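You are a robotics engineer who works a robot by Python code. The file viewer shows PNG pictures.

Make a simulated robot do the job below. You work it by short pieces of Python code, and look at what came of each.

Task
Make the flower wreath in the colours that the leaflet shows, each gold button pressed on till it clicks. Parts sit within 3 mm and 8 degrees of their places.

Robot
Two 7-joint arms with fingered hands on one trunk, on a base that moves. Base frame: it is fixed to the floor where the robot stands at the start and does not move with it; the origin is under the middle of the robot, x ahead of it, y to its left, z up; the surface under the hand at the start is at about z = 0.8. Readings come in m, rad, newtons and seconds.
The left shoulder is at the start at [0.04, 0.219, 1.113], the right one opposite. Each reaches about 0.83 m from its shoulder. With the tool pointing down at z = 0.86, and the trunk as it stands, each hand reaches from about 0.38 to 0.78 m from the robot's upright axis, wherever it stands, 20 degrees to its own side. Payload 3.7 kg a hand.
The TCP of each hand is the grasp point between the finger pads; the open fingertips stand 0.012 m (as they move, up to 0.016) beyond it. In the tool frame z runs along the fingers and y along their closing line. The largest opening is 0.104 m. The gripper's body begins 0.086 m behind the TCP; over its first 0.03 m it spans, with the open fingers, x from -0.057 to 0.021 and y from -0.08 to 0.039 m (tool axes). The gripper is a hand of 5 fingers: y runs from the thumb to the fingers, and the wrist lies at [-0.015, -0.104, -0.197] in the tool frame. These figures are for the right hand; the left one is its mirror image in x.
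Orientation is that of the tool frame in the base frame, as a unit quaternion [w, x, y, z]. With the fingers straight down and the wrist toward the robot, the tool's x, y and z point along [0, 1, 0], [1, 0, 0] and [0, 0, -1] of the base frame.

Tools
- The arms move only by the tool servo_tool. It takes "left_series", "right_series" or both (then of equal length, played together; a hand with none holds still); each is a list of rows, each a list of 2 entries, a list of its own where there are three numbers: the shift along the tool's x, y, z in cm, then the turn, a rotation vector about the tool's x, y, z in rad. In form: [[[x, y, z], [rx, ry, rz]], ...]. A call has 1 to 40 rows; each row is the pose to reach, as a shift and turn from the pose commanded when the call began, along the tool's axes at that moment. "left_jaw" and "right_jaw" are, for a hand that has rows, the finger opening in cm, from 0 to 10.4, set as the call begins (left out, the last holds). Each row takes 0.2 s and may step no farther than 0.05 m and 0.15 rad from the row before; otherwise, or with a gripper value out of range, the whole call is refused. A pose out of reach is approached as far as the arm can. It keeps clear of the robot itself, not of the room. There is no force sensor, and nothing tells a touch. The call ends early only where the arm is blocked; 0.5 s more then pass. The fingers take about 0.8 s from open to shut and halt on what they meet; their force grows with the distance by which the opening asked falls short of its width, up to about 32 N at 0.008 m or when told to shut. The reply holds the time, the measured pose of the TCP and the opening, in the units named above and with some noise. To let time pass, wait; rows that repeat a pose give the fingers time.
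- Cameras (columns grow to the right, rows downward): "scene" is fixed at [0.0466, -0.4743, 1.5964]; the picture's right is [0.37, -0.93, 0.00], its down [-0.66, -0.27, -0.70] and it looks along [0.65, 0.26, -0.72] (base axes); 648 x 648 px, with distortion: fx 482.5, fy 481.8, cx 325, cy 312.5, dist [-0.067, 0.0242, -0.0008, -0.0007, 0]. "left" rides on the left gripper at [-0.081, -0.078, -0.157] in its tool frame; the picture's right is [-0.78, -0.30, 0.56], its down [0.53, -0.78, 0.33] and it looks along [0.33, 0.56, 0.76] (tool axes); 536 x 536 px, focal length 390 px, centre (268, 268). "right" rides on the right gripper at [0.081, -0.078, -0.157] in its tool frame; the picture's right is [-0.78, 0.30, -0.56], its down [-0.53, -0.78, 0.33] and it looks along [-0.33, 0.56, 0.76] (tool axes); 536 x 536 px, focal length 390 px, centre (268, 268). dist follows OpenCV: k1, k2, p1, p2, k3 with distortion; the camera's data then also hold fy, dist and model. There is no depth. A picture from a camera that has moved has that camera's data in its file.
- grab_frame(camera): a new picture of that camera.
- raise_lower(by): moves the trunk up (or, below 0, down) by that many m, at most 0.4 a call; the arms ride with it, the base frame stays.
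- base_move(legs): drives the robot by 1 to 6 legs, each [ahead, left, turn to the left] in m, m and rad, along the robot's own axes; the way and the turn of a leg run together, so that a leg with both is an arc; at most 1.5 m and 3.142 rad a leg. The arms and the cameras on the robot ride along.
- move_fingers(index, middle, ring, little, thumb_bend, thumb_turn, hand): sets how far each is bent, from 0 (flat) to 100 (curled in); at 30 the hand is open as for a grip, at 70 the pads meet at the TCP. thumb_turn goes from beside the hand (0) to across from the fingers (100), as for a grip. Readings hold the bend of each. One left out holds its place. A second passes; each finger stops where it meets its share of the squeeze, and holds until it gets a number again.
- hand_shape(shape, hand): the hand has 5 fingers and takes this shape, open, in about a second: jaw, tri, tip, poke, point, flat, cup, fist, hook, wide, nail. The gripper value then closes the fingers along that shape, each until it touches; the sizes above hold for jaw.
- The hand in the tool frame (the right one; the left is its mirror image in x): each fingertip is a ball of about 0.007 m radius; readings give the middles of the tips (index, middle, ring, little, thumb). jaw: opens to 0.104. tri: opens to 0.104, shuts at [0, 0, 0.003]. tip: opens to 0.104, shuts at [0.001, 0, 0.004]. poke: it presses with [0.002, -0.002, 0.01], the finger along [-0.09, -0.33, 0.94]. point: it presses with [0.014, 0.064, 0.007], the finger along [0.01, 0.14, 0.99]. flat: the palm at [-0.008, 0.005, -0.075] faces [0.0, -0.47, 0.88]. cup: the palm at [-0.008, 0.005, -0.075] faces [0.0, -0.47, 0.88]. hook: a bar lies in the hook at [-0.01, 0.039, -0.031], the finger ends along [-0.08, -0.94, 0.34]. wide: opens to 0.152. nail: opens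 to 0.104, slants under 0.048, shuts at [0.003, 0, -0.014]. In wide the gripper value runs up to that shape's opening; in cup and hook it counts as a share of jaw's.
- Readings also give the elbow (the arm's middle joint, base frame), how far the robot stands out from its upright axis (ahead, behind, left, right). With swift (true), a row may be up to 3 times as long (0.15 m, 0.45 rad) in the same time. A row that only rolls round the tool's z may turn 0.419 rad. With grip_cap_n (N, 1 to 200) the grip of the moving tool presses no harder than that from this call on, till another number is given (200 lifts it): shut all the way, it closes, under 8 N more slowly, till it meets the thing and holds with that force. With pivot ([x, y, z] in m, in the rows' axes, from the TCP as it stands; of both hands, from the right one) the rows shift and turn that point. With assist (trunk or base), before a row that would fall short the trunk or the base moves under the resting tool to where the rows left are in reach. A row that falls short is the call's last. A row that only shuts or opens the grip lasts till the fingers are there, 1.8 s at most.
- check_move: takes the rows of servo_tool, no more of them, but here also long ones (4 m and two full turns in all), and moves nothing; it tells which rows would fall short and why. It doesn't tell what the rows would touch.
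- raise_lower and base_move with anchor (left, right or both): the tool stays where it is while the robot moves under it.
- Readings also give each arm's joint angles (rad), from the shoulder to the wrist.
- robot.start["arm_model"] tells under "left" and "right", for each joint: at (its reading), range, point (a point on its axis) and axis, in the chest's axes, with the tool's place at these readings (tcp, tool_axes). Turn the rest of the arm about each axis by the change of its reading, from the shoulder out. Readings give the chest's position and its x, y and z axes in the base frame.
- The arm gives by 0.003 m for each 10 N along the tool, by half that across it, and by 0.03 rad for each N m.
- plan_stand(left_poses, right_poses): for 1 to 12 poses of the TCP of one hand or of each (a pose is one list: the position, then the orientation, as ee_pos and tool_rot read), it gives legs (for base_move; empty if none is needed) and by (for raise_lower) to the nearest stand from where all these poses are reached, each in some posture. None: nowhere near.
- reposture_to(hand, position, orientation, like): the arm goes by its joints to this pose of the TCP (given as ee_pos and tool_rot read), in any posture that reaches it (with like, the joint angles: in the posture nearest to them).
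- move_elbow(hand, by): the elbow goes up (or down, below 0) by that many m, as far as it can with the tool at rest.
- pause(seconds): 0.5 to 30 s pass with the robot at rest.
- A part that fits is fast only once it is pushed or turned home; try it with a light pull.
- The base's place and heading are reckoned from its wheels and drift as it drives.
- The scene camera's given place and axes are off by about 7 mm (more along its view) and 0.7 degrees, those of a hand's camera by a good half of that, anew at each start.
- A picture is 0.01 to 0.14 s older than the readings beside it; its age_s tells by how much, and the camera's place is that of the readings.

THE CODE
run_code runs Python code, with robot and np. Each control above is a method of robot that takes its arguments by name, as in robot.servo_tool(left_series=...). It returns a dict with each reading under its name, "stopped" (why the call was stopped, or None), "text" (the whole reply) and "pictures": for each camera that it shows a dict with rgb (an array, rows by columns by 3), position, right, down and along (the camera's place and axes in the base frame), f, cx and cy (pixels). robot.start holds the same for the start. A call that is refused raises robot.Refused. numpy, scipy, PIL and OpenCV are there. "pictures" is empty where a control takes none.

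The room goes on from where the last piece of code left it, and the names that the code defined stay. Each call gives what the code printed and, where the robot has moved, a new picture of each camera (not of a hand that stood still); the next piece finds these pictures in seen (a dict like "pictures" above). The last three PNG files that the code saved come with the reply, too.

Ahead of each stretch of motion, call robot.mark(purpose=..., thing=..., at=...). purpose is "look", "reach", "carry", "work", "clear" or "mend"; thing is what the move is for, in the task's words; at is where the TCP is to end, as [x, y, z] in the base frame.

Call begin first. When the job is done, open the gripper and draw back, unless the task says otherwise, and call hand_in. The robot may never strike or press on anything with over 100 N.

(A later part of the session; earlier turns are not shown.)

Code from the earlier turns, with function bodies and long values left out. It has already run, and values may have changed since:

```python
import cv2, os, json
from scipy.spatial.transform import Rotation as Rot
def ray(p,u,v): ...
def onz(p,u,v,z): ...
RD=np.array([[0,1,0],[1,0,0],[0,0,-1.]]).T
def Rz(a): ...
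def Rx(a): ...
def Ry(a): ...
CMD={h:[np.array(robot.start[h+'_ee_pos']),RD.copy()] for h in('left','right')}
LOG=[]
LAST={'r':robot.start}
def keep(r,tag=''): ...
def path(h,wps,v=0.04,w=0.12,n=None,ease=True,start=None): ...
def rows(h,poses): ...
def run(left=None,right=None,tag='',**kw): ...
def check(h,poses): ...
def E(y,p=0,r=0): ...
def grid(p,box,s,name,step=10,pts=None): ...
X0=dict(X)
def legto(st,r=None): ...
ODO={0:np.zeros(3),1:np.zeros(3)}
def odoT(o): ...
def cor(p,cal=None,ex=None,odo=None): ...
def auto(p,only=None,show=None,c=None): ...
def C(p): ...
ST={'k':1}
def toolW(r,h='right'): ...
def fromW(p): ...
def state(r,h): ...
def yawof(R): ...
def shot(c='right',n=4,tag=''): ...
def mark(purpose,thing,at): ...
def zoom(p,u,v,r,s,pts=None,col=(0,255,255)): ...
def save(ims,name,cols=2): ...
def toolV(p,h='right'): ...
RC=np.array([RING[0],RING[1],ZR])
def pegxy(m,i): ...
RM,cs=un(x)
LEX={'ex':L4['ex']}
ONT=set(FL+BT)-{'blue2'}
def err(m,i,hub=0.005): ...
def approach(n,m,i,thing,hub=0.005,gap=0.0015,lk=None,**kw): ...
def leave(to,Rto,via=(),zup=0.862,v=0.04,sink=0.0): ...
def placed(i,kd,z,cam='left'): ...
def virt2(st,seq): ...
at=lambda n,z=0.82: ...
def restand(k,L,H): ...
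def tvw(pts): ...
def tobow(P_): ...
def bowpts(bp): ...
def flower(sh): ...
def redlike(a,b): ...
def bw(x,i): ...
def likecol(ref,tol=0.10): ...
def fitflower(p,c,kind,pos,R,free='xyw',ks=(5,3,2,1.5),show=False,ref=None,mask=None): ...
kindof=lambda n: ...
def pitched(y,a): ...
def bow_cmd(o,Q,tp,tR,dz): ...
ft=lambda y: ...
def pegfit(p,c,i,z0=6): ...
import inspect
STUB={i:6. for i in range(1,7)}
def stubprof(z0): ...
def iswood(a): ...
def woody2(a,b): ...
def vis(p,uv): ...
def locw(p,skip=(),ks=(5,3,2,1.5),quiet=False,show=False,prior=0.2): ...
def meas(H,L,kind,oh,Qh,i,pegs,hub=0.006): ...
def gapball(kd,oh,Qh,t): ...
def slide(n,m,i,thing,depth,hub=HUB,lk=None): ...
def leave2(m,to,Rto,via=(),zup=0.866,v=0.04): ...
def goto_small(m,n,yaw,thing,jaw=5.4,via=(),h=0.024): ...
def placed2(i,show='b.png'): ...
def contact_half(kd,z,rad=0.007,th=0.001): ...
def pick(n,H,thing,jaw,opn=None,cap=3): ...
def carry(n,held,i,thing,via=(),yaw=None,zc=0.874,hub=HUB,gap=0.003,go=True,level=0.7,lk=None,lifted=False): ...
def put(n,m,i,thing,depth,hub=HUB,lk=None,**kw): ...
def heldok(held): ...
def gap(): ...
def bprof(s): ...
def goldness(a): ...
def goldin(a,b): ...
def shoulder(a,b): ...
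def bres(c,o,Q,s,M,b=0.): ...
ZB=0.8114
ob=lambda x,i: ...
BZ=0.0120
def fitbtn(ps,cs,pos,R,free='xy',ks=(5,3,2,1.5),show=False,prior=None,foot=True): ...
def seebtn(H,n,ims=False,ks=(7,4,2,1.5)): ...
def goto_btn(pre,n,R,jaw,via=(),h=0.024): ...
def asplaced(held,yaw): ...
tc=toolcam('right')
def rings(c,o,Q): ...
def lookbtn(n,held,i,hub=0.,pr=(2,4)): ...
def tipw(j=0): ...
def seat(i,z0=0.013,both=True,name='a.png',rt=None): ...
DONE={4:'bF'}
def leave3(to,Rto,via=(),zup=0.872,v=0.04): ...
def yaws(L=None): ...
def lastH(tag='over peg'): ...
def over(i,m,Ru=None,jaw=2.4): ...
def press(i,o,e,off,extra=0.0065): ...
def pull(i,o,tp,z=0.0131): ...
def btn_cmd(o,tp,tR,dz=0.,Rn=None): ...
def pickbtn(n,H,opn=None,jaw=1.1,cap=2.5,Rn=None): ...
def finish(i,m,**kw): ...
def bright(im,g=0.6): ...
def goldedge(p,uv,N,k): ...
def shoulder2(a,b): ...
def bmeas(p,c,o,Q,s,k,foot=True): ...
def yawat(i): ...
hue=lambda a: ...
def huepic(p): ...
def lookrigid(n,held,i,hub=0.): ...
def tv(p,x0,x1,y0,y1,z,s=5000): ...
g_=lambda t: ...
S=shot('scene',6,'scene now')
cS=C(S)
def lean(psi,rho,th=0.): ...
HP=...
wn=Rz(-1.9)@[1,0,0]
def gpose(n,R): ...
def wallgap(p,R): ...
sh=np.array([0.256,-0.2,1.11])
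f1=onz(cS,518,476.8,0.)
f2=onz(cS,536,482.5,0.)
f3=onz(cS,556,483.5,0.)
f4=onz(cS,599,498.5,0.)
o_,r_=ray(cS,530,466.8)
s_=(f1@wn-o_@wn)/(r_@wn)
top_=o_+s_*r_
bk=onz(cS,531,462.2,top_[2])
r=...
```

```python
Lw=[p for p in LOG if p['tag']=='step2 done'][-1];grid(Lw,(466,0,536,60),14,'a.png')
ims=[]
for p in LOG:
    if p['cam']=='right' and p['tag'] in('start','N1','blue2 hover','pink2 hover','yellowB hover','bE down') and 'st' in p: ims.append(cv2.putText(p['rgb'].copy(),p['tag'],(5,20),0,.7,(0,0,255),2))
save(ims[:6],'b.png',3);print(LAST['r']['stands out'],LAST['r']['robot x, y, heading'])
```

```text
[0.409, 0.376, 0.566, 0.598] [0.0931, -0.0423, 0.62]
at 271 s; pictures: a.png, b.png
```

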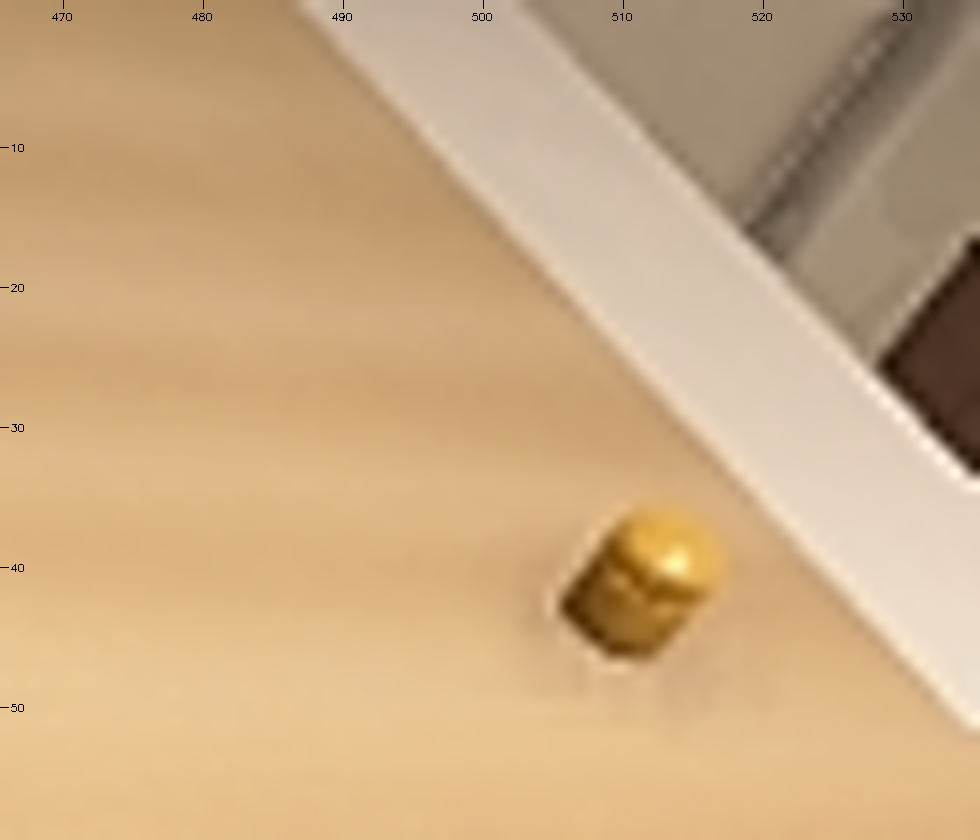

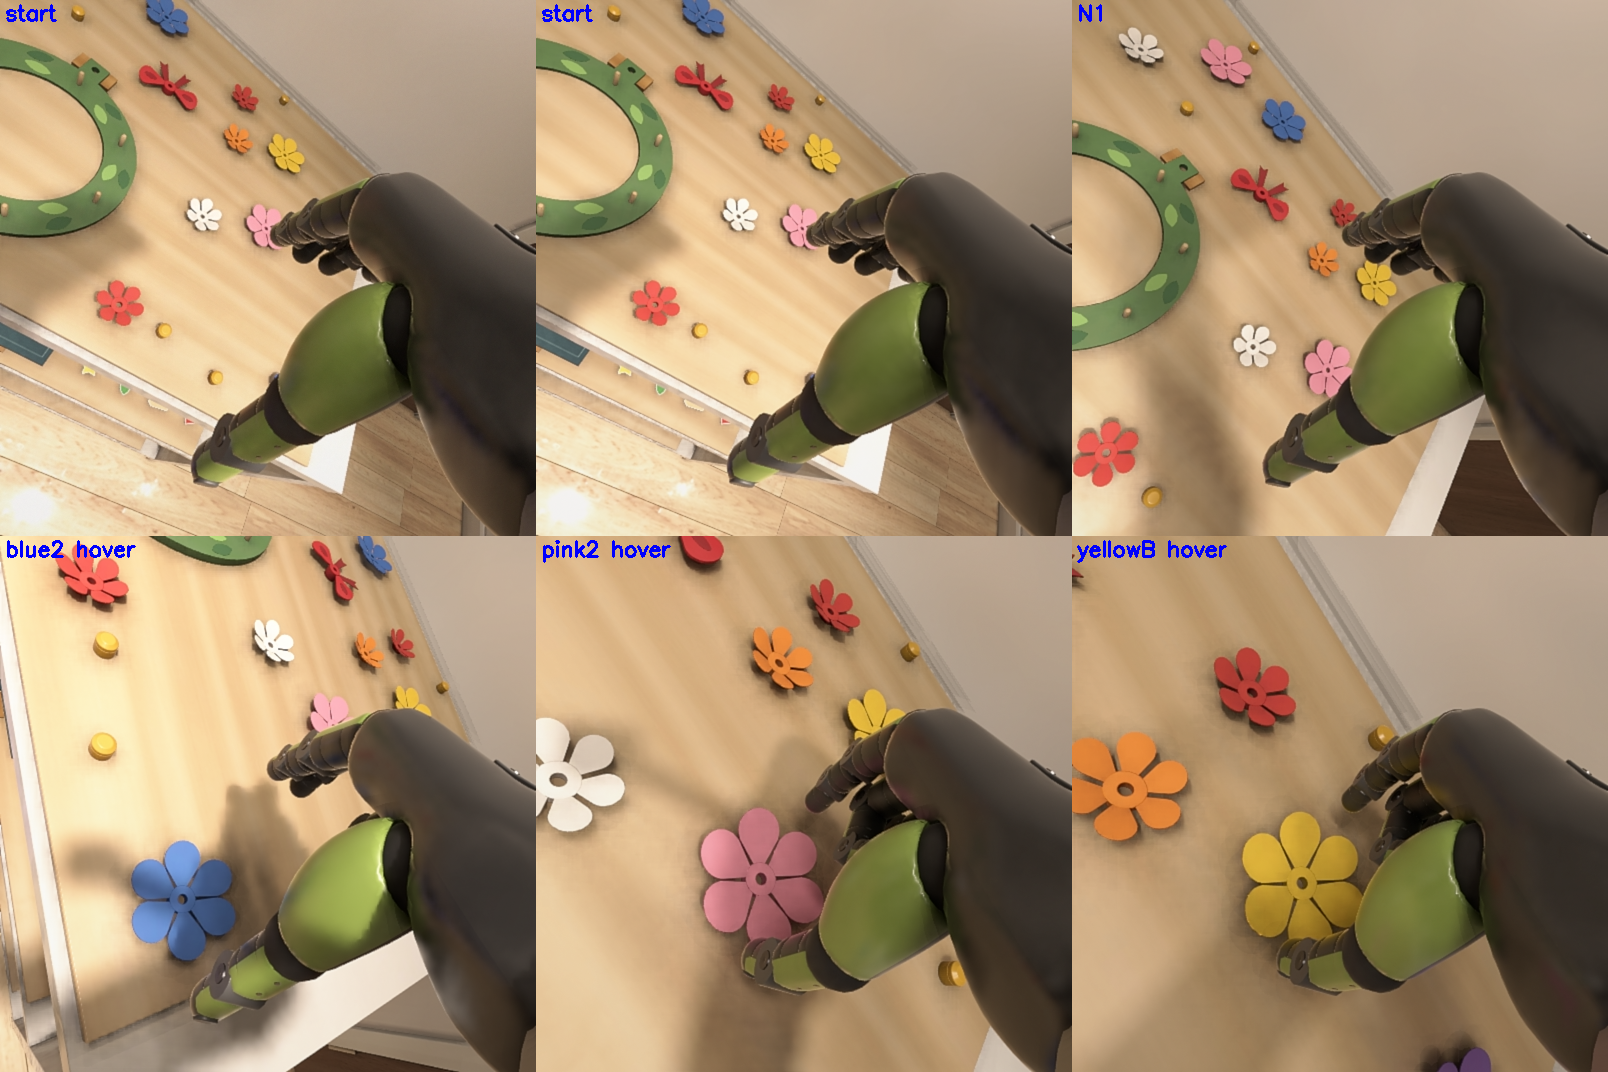

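```python
cL=C(Lw)
def vline(obs):
    A=[];b=[]
    for c_,u,v in obs:
        o_,r_=ray(c_,u,v);n_=np.array([-r_[1],r_[0]]);n_/=np.linalg.norm(n_);A.append(n_);b.append(n_@o_[:2])
    A=np.array(A);x=np.linalg.lstsq(A,np.array(b),rcond=None)[0];return x,((A@x-b)*1000).round(1),round((np.r_[x,0]@wn-np.array([1.013,0.03,0])@wn)*1000,1)
print('frame front right',vline([(cS,555,483),(cS,570,463.5),(cS,598,425.5),(cL,528.3,25.5),(cL,535,16.7)]))
print('frame meets wall',vline([(cS,550,461),(cS,570,432.5),(cL,519.8,15.5),(cL,528.5,3.5)]))
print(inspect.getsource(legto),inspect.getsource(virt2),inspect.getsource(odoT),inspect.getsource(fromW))
```

```text
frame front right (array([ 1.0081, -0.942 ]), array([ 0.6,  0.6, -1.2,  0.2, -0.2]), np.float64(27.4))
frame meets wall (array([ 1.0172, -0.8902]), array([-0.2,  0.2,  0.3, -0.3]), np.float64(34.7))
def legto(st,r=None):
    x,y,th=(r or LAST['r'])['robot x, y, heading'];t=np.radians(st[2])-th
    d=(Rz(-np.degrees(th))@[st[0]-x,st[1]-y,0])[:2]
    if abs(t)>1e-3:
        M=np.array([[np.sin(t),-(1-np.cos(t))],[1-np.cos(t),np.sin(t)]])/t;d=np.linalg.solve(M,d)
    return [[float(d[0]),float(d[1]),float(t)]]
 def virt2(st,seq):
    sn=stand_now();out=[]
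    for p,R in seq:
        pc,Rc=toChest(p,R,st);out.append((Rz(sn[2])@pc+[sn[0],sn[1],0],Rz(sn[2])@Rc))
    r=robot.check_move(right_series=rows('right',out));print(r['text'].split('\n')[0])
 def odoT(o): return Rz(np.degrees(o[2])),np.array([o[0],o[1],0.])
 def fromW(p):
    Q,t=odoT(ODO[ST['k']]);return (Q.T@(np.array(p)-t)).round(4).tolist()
at 271 s; pictures: none, as the robot has not moved
```

```python
G=(0.093,-0.036,55.);RD_=lean(-8,0,4);RA_=lean(8,0,4)
half=(np.array([0.76,-0.19,0.885]),E(22))
p0,R0=CMD['right'];a=[(p0+[0,0,0.004],R0)];d=(half[0]-p0)*[1,1,0];d/=np.linalg.norm(d)
pl=a+path('right',[(np.r_[(p0+d*0.006)[:2],0.866],R0),(np.r_[(p0+d*0.03)[:2],0.874],E(82)),half],v=0.04,start=list(a[-1]))
virt2(G,[half,(gpose('bD',RD_)+[0,0,.024],RD_),(gpose('bD',RD_),RD_),(np.r_[pegxy(RM,0)[:2],0.85],E(0)),(gpose('bA',RA_),RA_),(np.r_[pegxy(RM,1)[:2],0.845],E(28.5))])
print(legto(G),wallgap(gpose('bD',RD_),RD_)+35,wallgap(gpose('bA',RA_),RA_)+35);r=check('right',pl)
if 'every row' in r['text']:
    mark('reach','gold button',half[0]);run(right=pl,right_jaw=3.0,grip_cap_n=10)
    o,_=seat(3,0.0126,both=False,name='b.png');yaws()
```

```text
Traceback (most recent call last):
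  File "code166", line 5, in <module>
    virt2(G,[half,(gpose('bD',RD_)+[0,0,.024],RD_),(gpose('bD',RD_),RD_),(np.r_[pegxy(RM,0)[:2],0.85],E(0)),(gpose('bA',RA_),RA_),(np.r_[pegxy(RM,1)[:2],0.845],E(28.5))])
    ~~~~~^^^^^^^^^^^^^^^^^^^^^^^^^^^^^^^^^^^^^^^^^^^^^^^^^^^^^^^^^^^^^^^^^^^^^^^^^^^^^^^^^^^^^^^^^^^^^^^^^^^^^^^^^^^^^^^^^^^^^^^^^^^^^^^^^^^^^^^^^^^^^^^^^^^^^^^^^^^^^^^^^
  File "code64", line 10, in virt2
    pc,Rc=toChest(p,R,st);out.append((Rz(sn[2])@pc+[sn[0],sn[1],0],Rz(sn[2])@Rc))
          ~~~~~~~^^^^^^^^
  File "code13", line 8, in toChest
    x,y,th,dz=st;Q=Rz(-th);return Q@(np.array(pos)-[x,y,dz]),Q@R
    ^^^^^^^^^
ValueError: not enough values to unpack (expected 4, got 3)
at 271 s; pictures: none, as the robot has not moved
```

```python
G=(0.093,-0.036,55.,0.)
virt2(G,[half,(gpose('bD',RD_)+[0,0,.024],RD_),(gpose('bD',RD_),RD_),(np.r_[pegxy(RM,0)[:2],0.85],E(0)),(gpose('bA',RA_),RA_),(np.r_[pegxy(RM,1)[:2],0.845],E(28.5))])
print(legto(G),wallgap(gpose('bD',RD_),RD_)+35,wallgap(gpose('bA',RA_),RA_)+35);r=check('right',pl)
if 'every row' in r['text']:
    mark('reach','gold button',half[0]);run(right=pl,right_jaw=3.0,grip_cap_n=10)
    o,_=seat(3,0.0126,both=False,name='b.png');yaws()
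```

```text
every row is in reach
[[0.004425964847748814, 0.004527178192634353, 0.33993108859688126]] 28.679009411534643 23.967535953704235
every row is in reach
right fingertips at the last pose, as now bent (base frame): [[0.77, -0.179, 0.882], [0.76, -0.194, 0.935], [0.764, -0.21, 0.943], [0.767, -0.22, 0.949], [0.748, -0.189, 0.883]]
right: pos [ 0.7595 -0.1891  0.8846] err(mm) [-0.5  0.9 -0.4] rot err [0.   0.   0.11] w 0.0317 q [ 1.12  1.55 -1.19  1.78  1.21 -0.93  0.58] elbow [ 0.46 -0.44  1.11]
   tips [[-0.3, 22.5, 3.8], [-9.0, -4.2, -47.2], [-25.1, -7.3, -55.8], [-37.2, -8.0, -62.0], [-0.2, -22.9, 1.9]] bend [58.0, 93.0, 95.0, 96.0, 58.0, 100.0]
t 274.6 stopped None chest [0.0974, -0.0449, 1.108]
peg 3 foot z 12.72 {'n': [43], 'med': 0.15, 'bias': [0.11]} free [ 0.    0.   12.72] [0. 0.] {'n': [43], 'med': 0.15, 'bias': [0.11]}
[(1, [(1.6, 69), (1.1, 84)]), (2, [(-0.4, 83), (4.1, 83)]), (3, [(-0.9, 70), (1.6, 88)]), (4, [(-0.6, 76), (0.3, 89)]), (5, [(-0.7, 79), (-1.6, 79)]), (6, [(-0.1, 68), (1.6, 74)])] bow 0.4 11.7 88
at 275 s; pictures: scene, right, b.png
```

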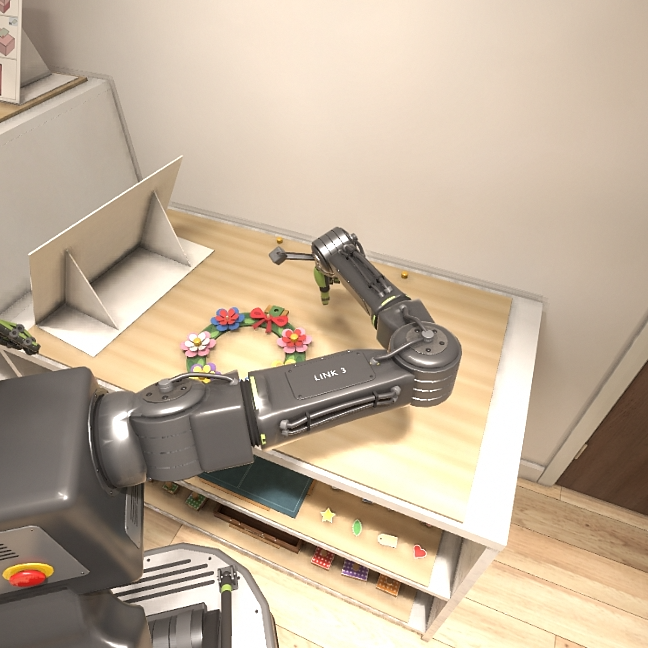

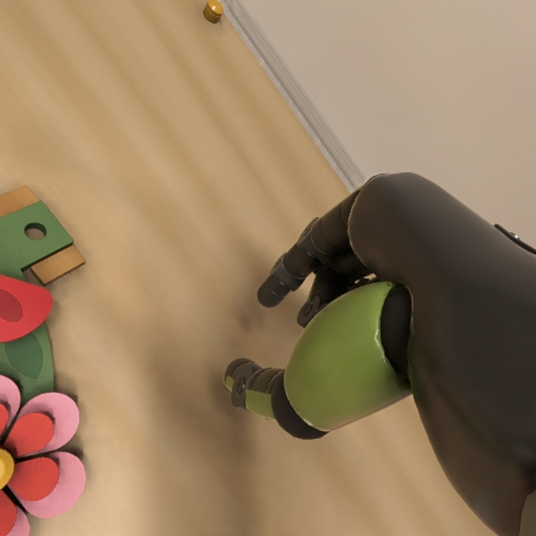

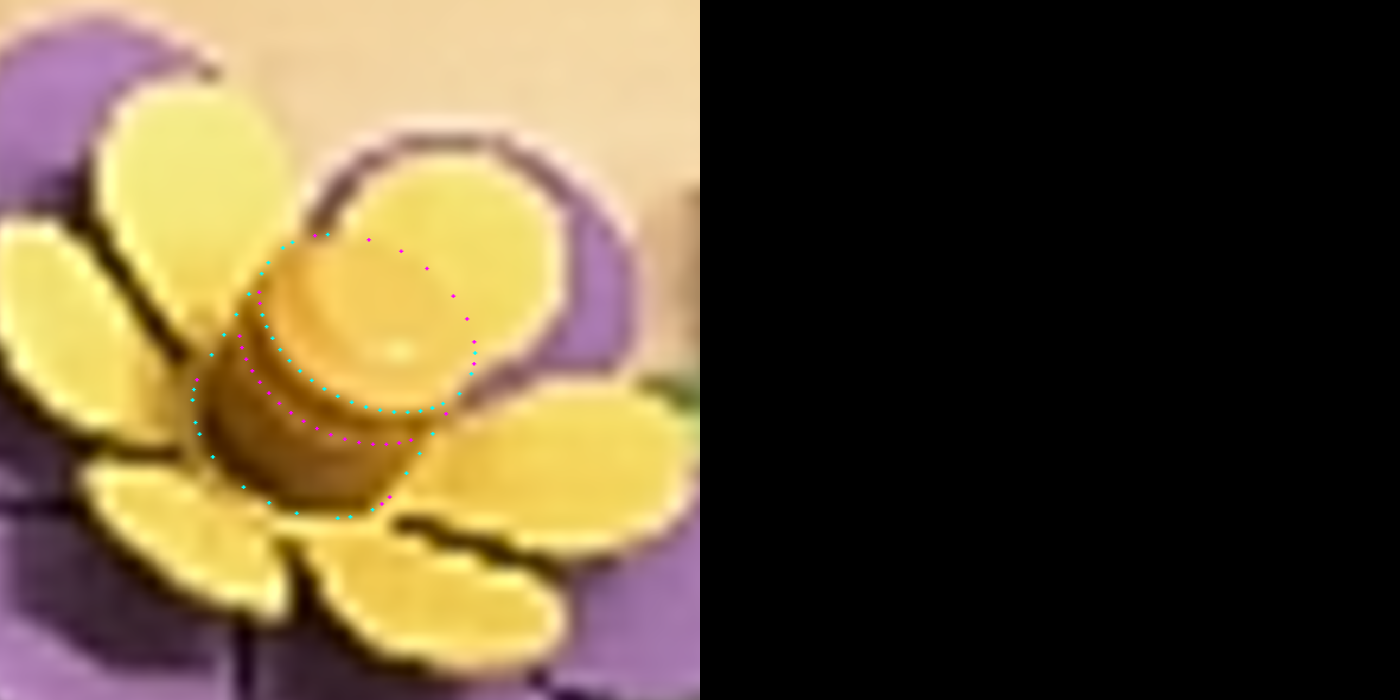

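```python
mark('reach','gold button',half[0]);r=keep(robot.base_move(legs=legto(G),anchor='both'),'G');print(r['stopped'],r['time_s'],r['robot x, y, heading']);print(r['text'][:300])
ODO[3]=ODO[2].copy();ST['k']=3
print(state(r,'right'));print(state(r,'left'))
L=shot('left',6,'G');H=shot(n=4,tag='G')
locw(L,ks=(12,8,5,3,2,1.5));locw(H,ks=(12,8,5,3,2,1.5))
for p in(L,H):
    c0,c1=cor(p),C(p);X=np.r_[RC[:2],0.83];Xc=np.array([c0['right'],c0['down'],c0['along']]).T@(np.array([c1['right'],c1['down'],c1['along']])@(X-c1['position']))+c0['position'];print(p['cam'],'ring seen at offset',((Xc-X)*1000).round(1))
```

```text
None 277.9 [0.0979, -0.0364, 0.967]
time_s: 277.9
left_ee_pos: [0.2983, 0.2134, 0.9756]
left_tool_rot: [0.205, 0.652, 0.646, -0.341]
left_gripper_width: 0.1036
left_shape: jaw
left_bend: [30.0, 30.0, 30.0, 30.0, 30.0, 97.0]
left_fingertips: [[-0.0067, 0.0578, 0.0025], [0.0109, 0.0585, 0.0041], [0.0284, 0.0599, 0.0001], [0.0428, 0.0571
right: pos [ 0.7594 -0.1871  0.8862] err(mm) [-0.6  2.9  1.2] rot err [ 0.28 -0.19  0.27] w 0.0317 q [ 1.07  2.15 -1.45  1.91  1.4  -0.6   0.53] elbow [ 0.45 -0.4   1.19]
   tips [[-0.3, 22.5, 3.8], [-9.0, -4.2, -47.2], [-25.1, -7.3, -55.8], [-37.2, -8.0, -62.0], [-0.2, -22.9, 1.9]] bend [58.0, 93.0, 95.0, 96.0, 58.0, 100.0]
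left: pos [0.3005 0.211  0.9756] err(mm) [ 0.2 -0.3 -1.4] rot err [-0.05  0.23  0.81] w 0.1036 q [ 1.59  0.65 -1.57  1.91  2.2  -0.93  0.34] elbow [-0.06  0.44  1.11]
   tips [[-6.7, 57.8, 2.5], [10.9, 58.5, 4.1], [28.4, 59.9, 0.1], [42.8, 57.1, -19.0], [0.4, -59.0, 2.0]] bend [30.0, 30.0, 30.0, 30.0, 30.0, 97.0]
left wreath fit: n 1104 of 1227 med 0.16 ex [-4.4 -4.1 -0.7 -3.4  4.6  8.9  0.2]
right wreath fit: n 78 of 93 med 0.2 ex [ -4.2  -2.1  -3.8 -27.3  18.2  -6.4   0.5]
left ring seen at offset [-0.9 -0.2 -1.1]
right ring seen at offset [3.2 0.4 0.6]
at 278 s; pictures: scene
```

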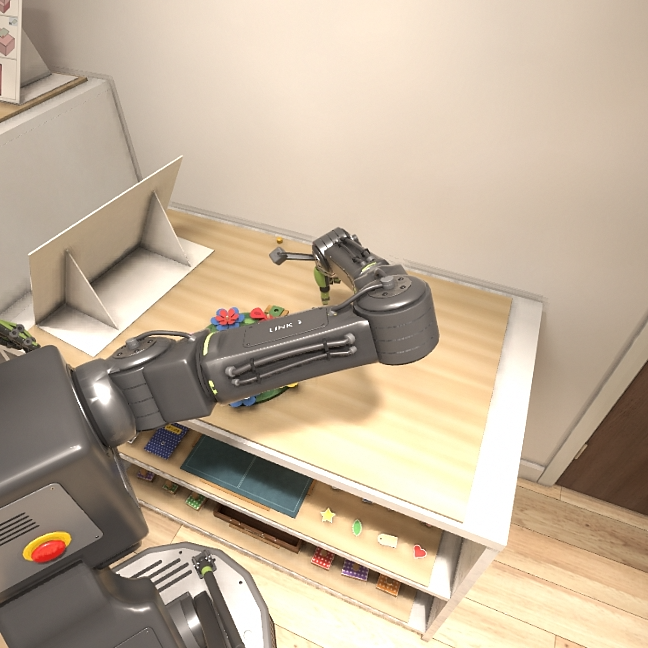

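```python
LEX['ex']=L['ex'].copy();H.pop('ex');restand(3,L,H)
locw(L,ks=(8,5,3,2,1.5));LEX['ex']=L['ex'].copy();ims=[];locw(H,ks=(5,3,2,1.5),show=ims,prior=0.6);save(ims,'a.png',1)
print(auto(H,['bA'],c=cor(H)))
CMD['right']=list(toolW(LAST['r'],'right'));CMD['left']=list(toolW(LAST['r'],'left'));print(CMD['right'],toolV(H)[0])
```

```text
odo [ 0.0029  0.0045 -0.0172] [('right', 'bA', [-4.2, 0.0])]
left wreath fit: n 1100 of 1228 med 0.16 ex [-0.9 -0.5 -1.8 -1.5  0.5  1.4  0.2]
right wreath fit: n 58 of 72 med 0.23 ex [ -1.9  -0.3  -4.2 -14.    0.   -0.    0.1]
[('bA', np.float64(212.2694449505072), np.float64(12.766359266263418), 278, np.float64(4.2), np.float64(-0.1))]
[array([ 0.7602, -0.1895,  0.8862]), array([[-0.3708,  0.9287,  0.0034],
       [ 0.9287,  0.3708,  0.0049],
       [ 0.0033,  0.005 , -1.    ]])] [ 0.757  -0.1884  0.8876]
at 278 s; pictures: a.png
```

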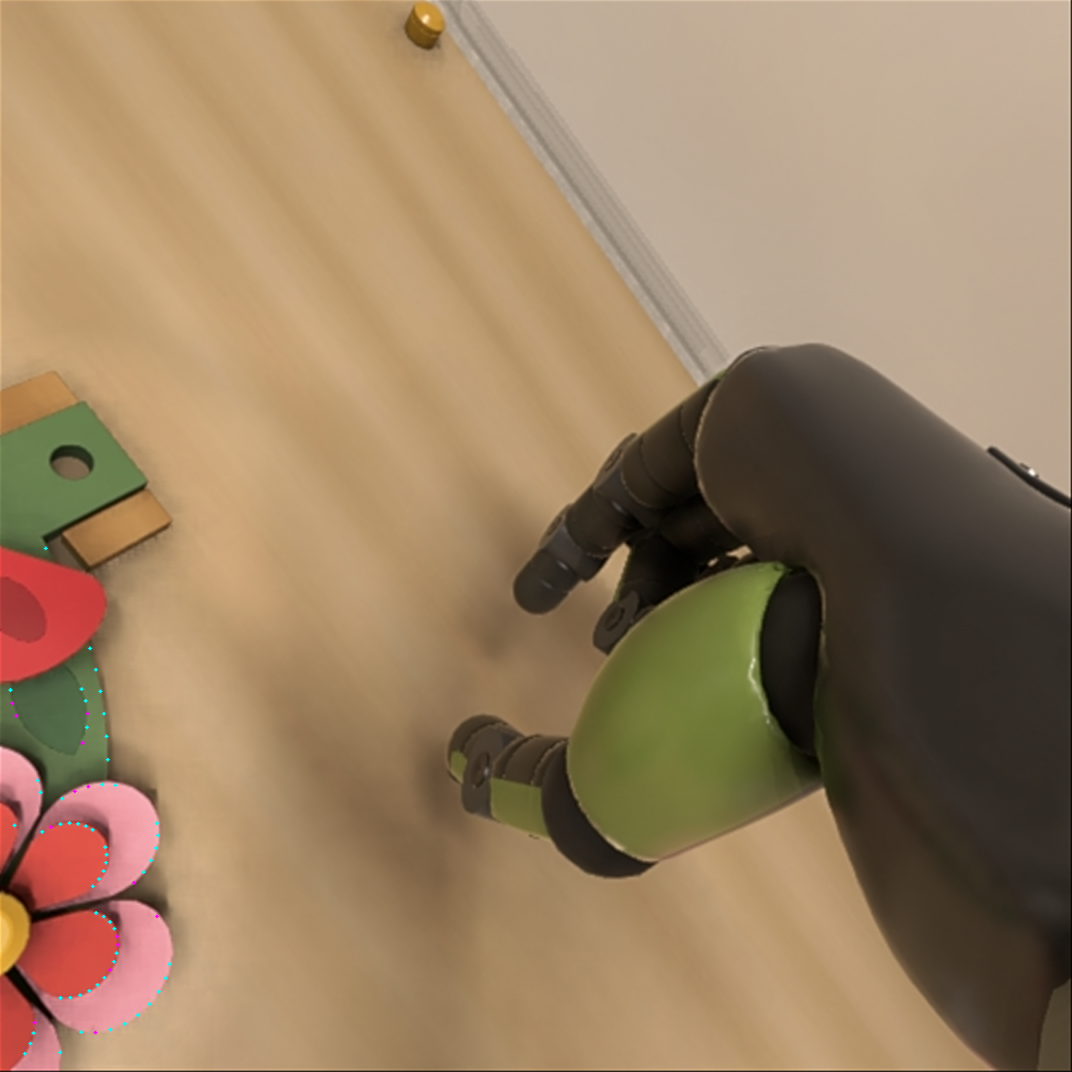

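```python
def direct(to,Rto,via=()):
    p0=CMD['right'][0];d=(to-p0)*[1,1,0];d/=np.linalg.norm(d)
    return path('right',[(np.r_[(to-d*0.04)[:2],to[2]+0.016],Rto),(to,Rto)],v=0.04)
BZ=0.0114
H=goto_btn(lambda a,b,v:direct(a-[0.003,0,0],b),'bD',RD_,None)
ims=[];ok,o,tp,tR=seebtn(H,'bD',ims,ks=(10,6,4,2,1.5));save(ims,'a.png',1)
o2,Q2,info=fitbtn(H,C(H),o,np.eye(3),'xyz',ks=(2,1.5));print((o2-o)*1000,info)
```

```text
7 every row is in reach
right: pos [ 0.9612 -0.3206  0.8453] err(mm) [ 1.4  0.1 -1.5] rot err [ 0.01  0.02 -0.29] w 0.0317 q [ 1.04  1.64 -1.48  0.81  1.66 -0.6   0.36] elbow [ 0.56 -0.31  1.11]
   tips [[-0.3, 22.5, 3.8], [-9.0, -4.2, -47.2], [-25.1, -7.3, -55.8], [-37.2, -8.0, -62.0], [-0.2, -22.9, 1.9]] bend [58.0, 93.0, 95.0, 96.0, 58.0, 100.0]
t 279.8 stopped None chest [0.098, -0.0398, 1.1091]
bD moved [ 2.3 -2.5] {'n': [51], 'med': 0.24, 'bias': [0.3]} in tool [-2.4  2.2 35.4]
[-1.7009  1.8417  3.831 ] {'n': [55], 'med': 0.21, 'bias': [0.05]}
at 280 s; pictures: scene, right, a.png
```

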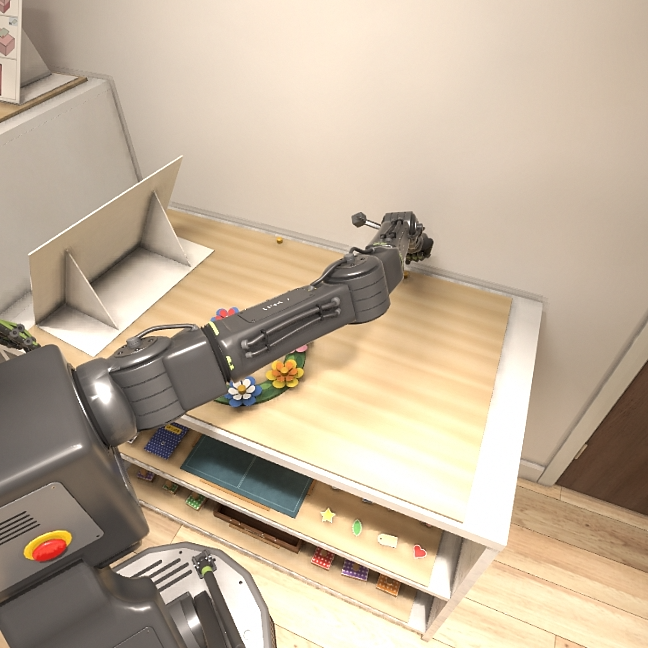

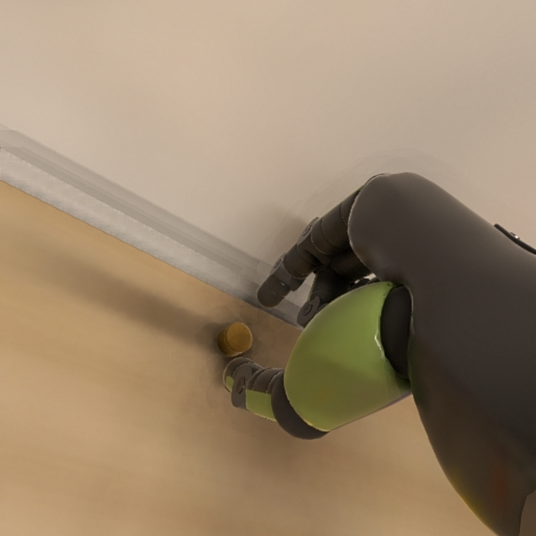

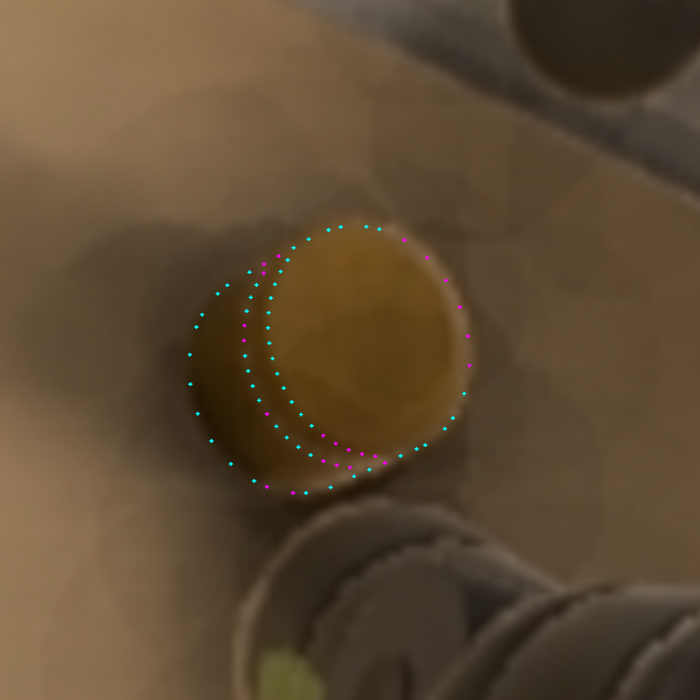

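```python
BZ=0.0120
held=pickbtn('bD',H);print(held,gap())
Hs=[p for p in LOG if p['tag']=='bD shut' and 'st' in p][-1]
o2,Q2,info=fitbtn(Hs,tc,*held,'xyz',ks=(2,1.5));print(o2*1000,info)
```

```text
bD moved [-0.  0.] {'n': [51], 'med': 0.24, 'bias': [0.3]} in tool [-2.4  2.2 35.4]
right: pos [ 0.9654 -0.3225  0.8229] err(mm) [ 1.2  1.2 -0.7] rot err [-0.07 -0.06 -0.29] w 0.0317 q [ 1.    1.59 -1.53  0.73  1.78 -0.53  0.3 ] elbow [ 0.57 -0.3   1.1 ]
   tips [[-0.3, 22.5, 3.8], [-9.0, -4.2, -47.2], [-25.1, -7.3, -55.8], [-37.2, -8.0, -62.0], [-0.2, -22.9, 1.9]] bend [58.0, 93.0, 95.0, 96.0, 58.0, 100.0]
t 281.3 stopped None chest [0.0979, -0.0398, 1.1091]
bD moved [ 1.5 -0.4] {'n': [53], 'med': 0.21, 'bias': [0.59]} in tool [-1.  -0.  13.3]
correct [ 1.  -1.2 -1.3]
right: pos [ 0.9667 -0.3259  0.8229] err(mm) [ 1.6 -1.3  0.3] rot err [-0.07 -0.06 -0.29] w 0.0147 q [ 1.    1.58 -1.53  0.71  1.8  -0.53  0.28] elbow [ 0.57 -0.3   1.1 ]
   tips [[1.0, 12.0, 4.1], [-9.5, -3.4, -49.0], [-24.6, -7.5, -56.2], [-35.6, -8.0, -61.8], [-0.2, -16.0, 4.0]] bend [65.0, 93.0, 96.0, 97.0, 63.0, 100.0]
t 282.4 stopped None chest [0.0978, -0.0397, 1.1092]
bD moved [-2.1  2.6] {'n': [39], 'med': 0.27, 'bias': [0.04]} in tool [ 1.1 -2.5 11.4]
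(array([ 0.0011, -0.0025,  0.0114]), array([[ 0.1429,  0.9897,  0.0029],
       [ 0.9872, -0.1427,  0.071 ],
       [ 0.0707, -0.0073, -0.9975]])) 28.0
[-2.7957  1.9369 20.7112] {'n': [42], 'med': 0.29, 'bias': [0.42]}
at 282 s; pictures: scene, right, a.png
```

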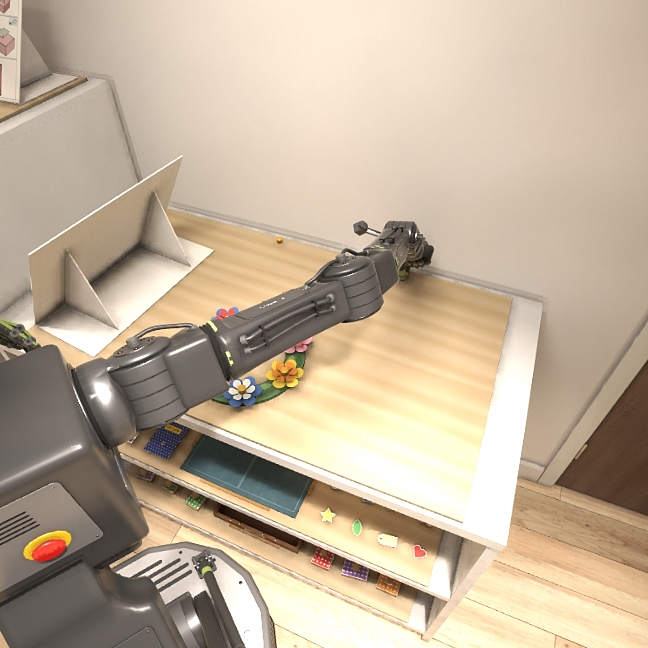

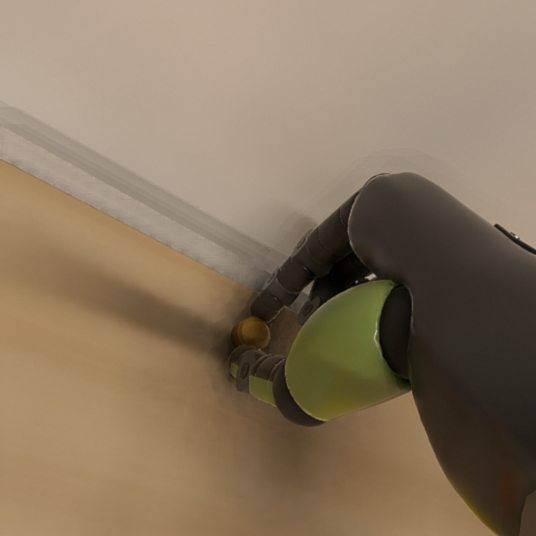

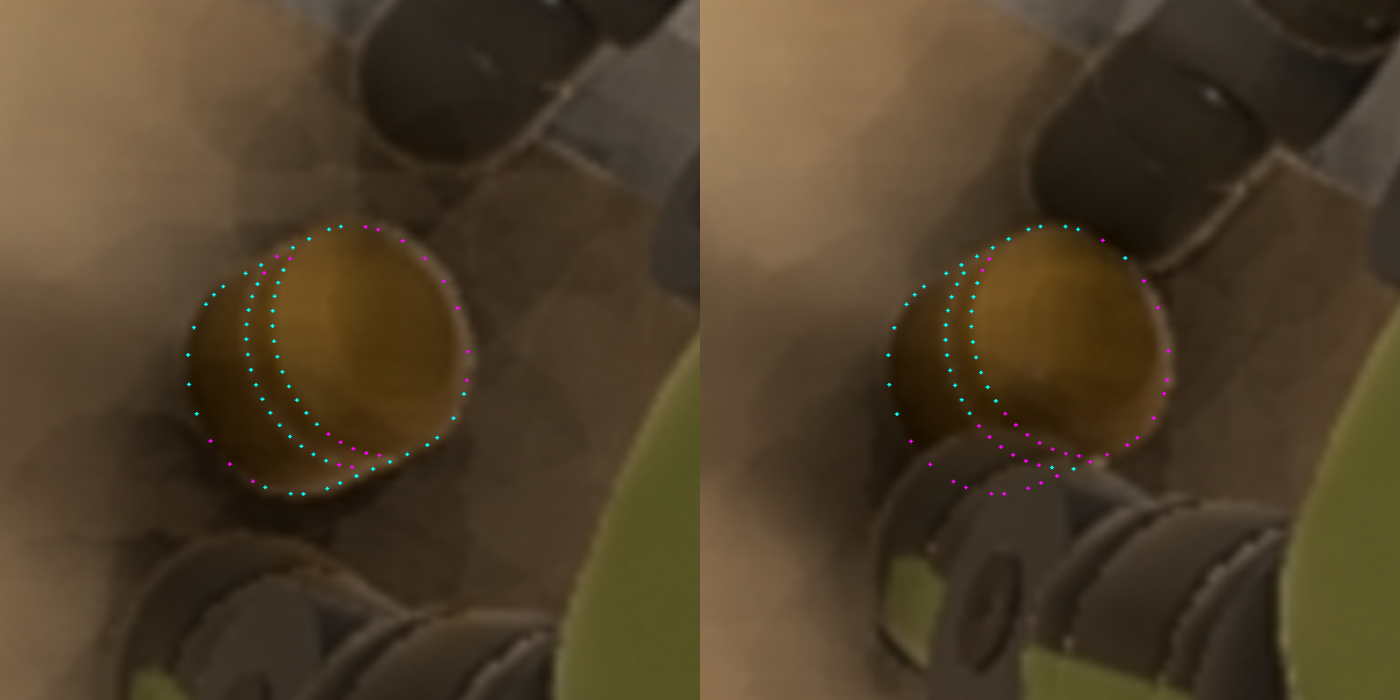

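```python
import inspect
from PIL import Image
for cam in ['scene','right','left']:
    r=robot.grab_frame(camera=cam)
    Image.fromarray(r['pictures'][cam]['rgb']).save(cam+'_now.png')
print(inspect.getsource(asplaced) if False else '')
print(yawof(CMD['right'][1]), gap(), pegxy(RM,0), pegxy(RM,1), STUB, DONE.keys())
for yaw in [0,8,15,28.5,-8]:
    h=asplaced(held,yaw); carry('bD',h,0,'gold button',yaw=yaw,hub=0.,gap=0.004,level=1,lk=lookbtn,go=False)
```

```text
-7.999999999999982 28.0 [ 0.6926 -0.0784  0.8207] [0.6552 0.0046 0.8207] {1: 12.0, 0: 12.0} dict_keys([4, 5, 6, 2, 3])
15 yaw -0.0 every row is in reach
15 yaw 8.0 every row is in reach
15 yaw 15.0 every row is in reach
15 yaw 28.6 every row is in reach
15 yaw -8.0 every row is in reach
at 282 s; pictures: scene, scene_now.png, right_now.png, left_now.png
```

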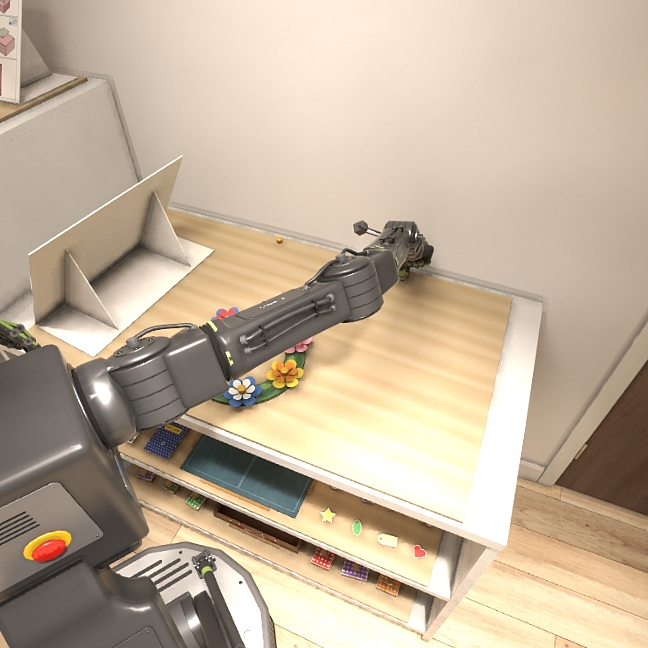

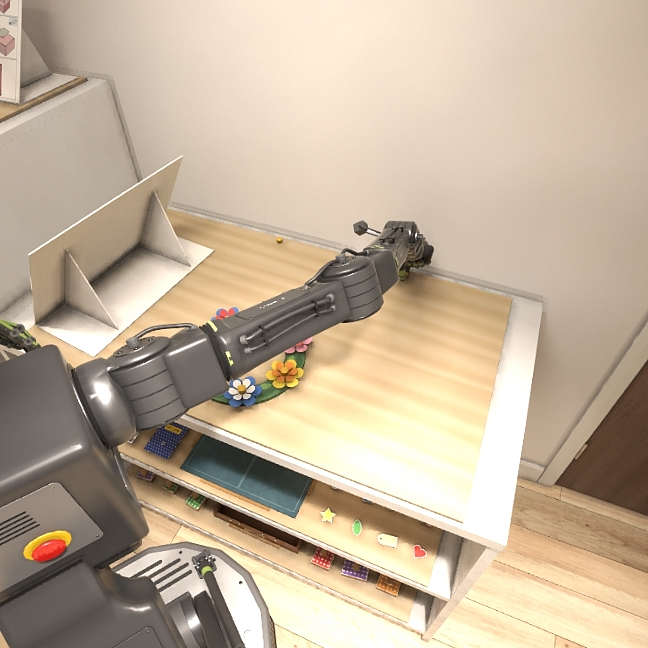

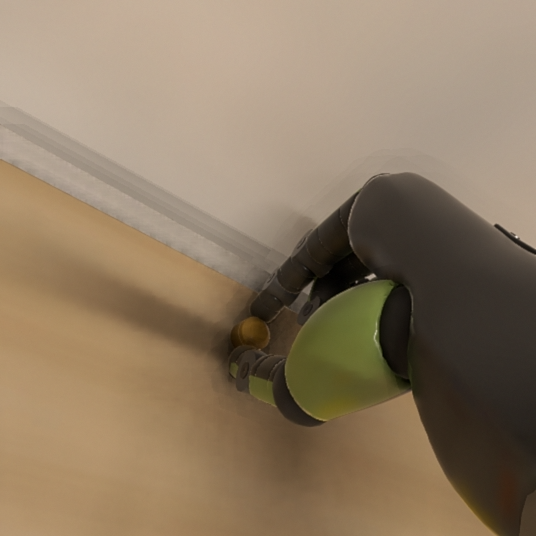

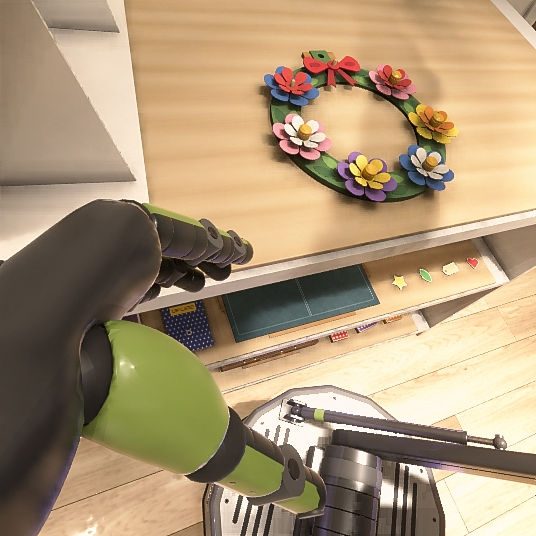

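```python
ONT.discard('bD');yaw=20.;held=asplaced(held,yaw)
m=carry('bD',held,0,'gold button',yaw=yaw,hub=0.,gap=0.004,level=1,lk=lookbtn)
print(err(m,0,0.),gap())
```

```text
15 yaw 20.1 every row is in reach
right: pos [ 0.6956 -0.0781  0.8546] err(mm) [ 1.   0.7 -1.8] rot err [ 0.09 -0.07 -0.35] w 0.0153 q [ 1.12  1.98 -1.5   2.26  0.72 -0.85  1.32] elbow [ 0.49 -0.38  1.16]
   tips [[1.0, 12.0, 4.1], [-8.5, -3.5, -52.4], [-23.9, -5.8, -60.2], [-36.7, -6.3, -66.1], [0.9, -16.4, 1.6]] bend [66.0, 96.0, 98.0, 99.0, 63.0, 100.0]
t 286.5 stopped None chest [0.0963, -0.0383, 1.1083]
right wreath fit: n 247 of 275 med 0.16 ex [-1.1  1.7 -1.2 -2.8 -2.8  3.   0.2]
left wreath fit: n 1084 of 1213 med 0.16 ex [ 0.1  0.  -2.  -0.6 -1.6  1.8  0.2]
by grip: foot-peg [-2.37  1.21  4.81] tilt [0.3 0. ]
stereo: foot-peg [-2.94  2.09  4.95] tilt [ 2.4 -1.2] {'n': [40, 40], 'med': 0.25, 'bias': [0.15, 0.03]} in hand [ 2.1 -2.8 11.2]
[-2.9421  2.0867  4.949 ] 28.400000000000002
at 287 s; pictures: scene, right, a.png
```

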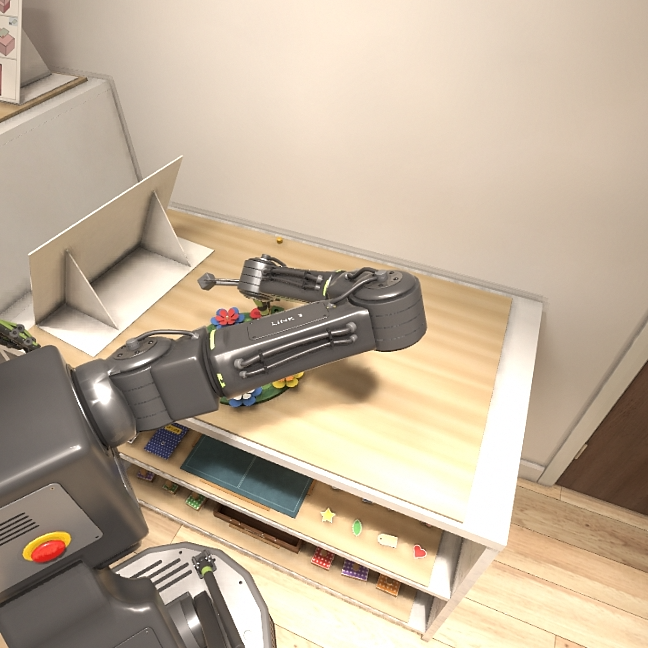

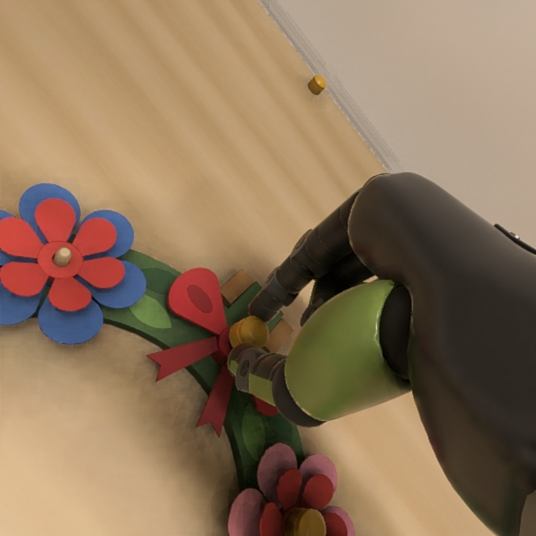

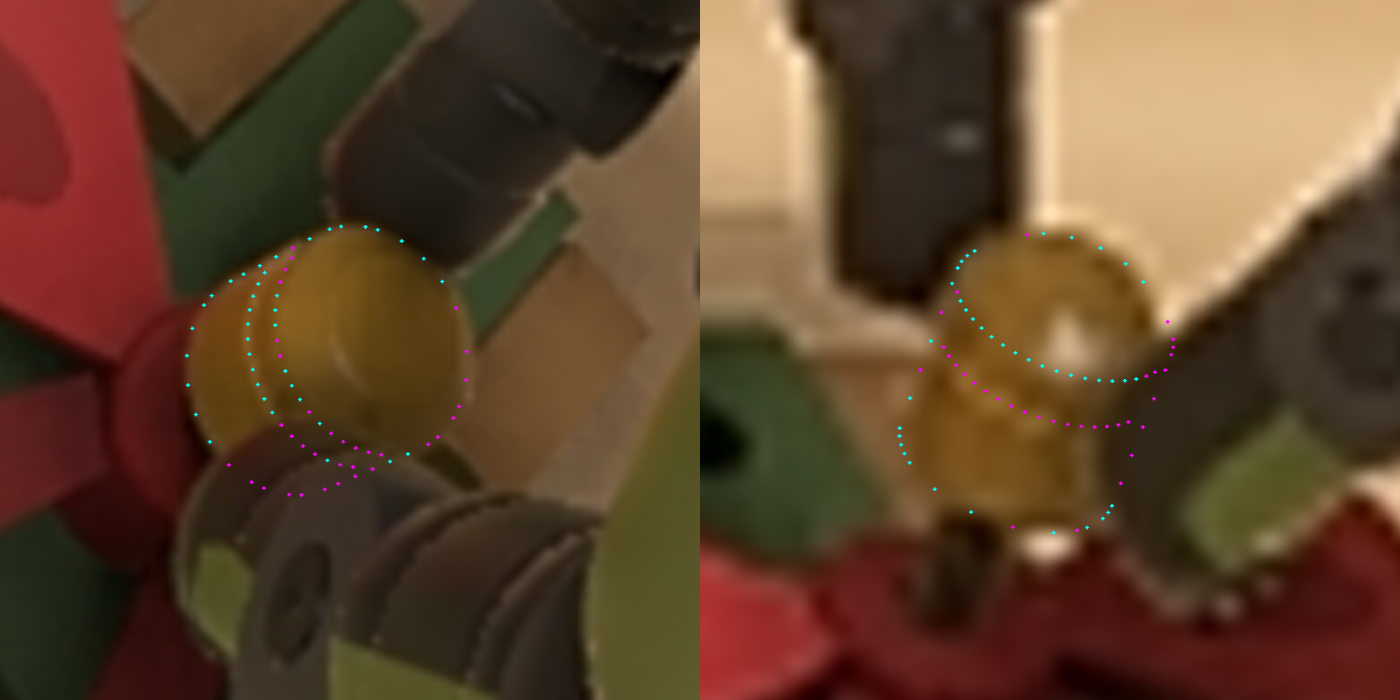

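```python
m=approach('bD',m,0,'gold button',0.,gap=0.001,lk=lookbtn,level=0.5)
print(err(m,0,0.),gap())
```

```text
right: pos [ 0.6988 -0.0789  0.8517] err(mm) [ 1.5  1.9 -0.9] rot err [ 0.01  0.05 -0.01] w 0.0153 q [ 1.12  1.97 -1.53  2.26  0.67 -0.84  1.35] elbow [ 0.49 -0.38  1.16]
   tips [[1.0, 12.0, 4.1], [-8.5, -3.5, -52.4], [-23.9, -5.8, -60.2], [-36.7, -6.3, -66.1], [0.9, -16.4, 1.6]] bend [66.0, 96.0, 98.0, 99.0, 63.0, 100.0]
t 287.3 stopped None chest [0.0964, -0.0383, 1.1083]
right wreath fit: n 235 of 263 med 0.19 ex [-1.6  1.1 -3.  -4.6 -3.7  0.1  0.3]
left wreath fit: n 1081 of 1217 med 0.16 ex [ 0.   0.  -2.  -0.6 -1.5  1.8  0.2]
by grip: foot-peg [ 0.19  0.4  -0.03] tilt [ 1.2 -0.6]
stereo: foot-peg [ 0.37  0.44 -0.2 ] tilt [ 1.  -0.9] {'n': [44, 34], 'med': 0.25, 'bias': [0.02, 0.12]} in hand [ 2.1 -2.6 11.4]
[ 0.3707  0.4444 -0.1952] 28.400000000000002
at 287 s; pictures: scene, right, a.png
```

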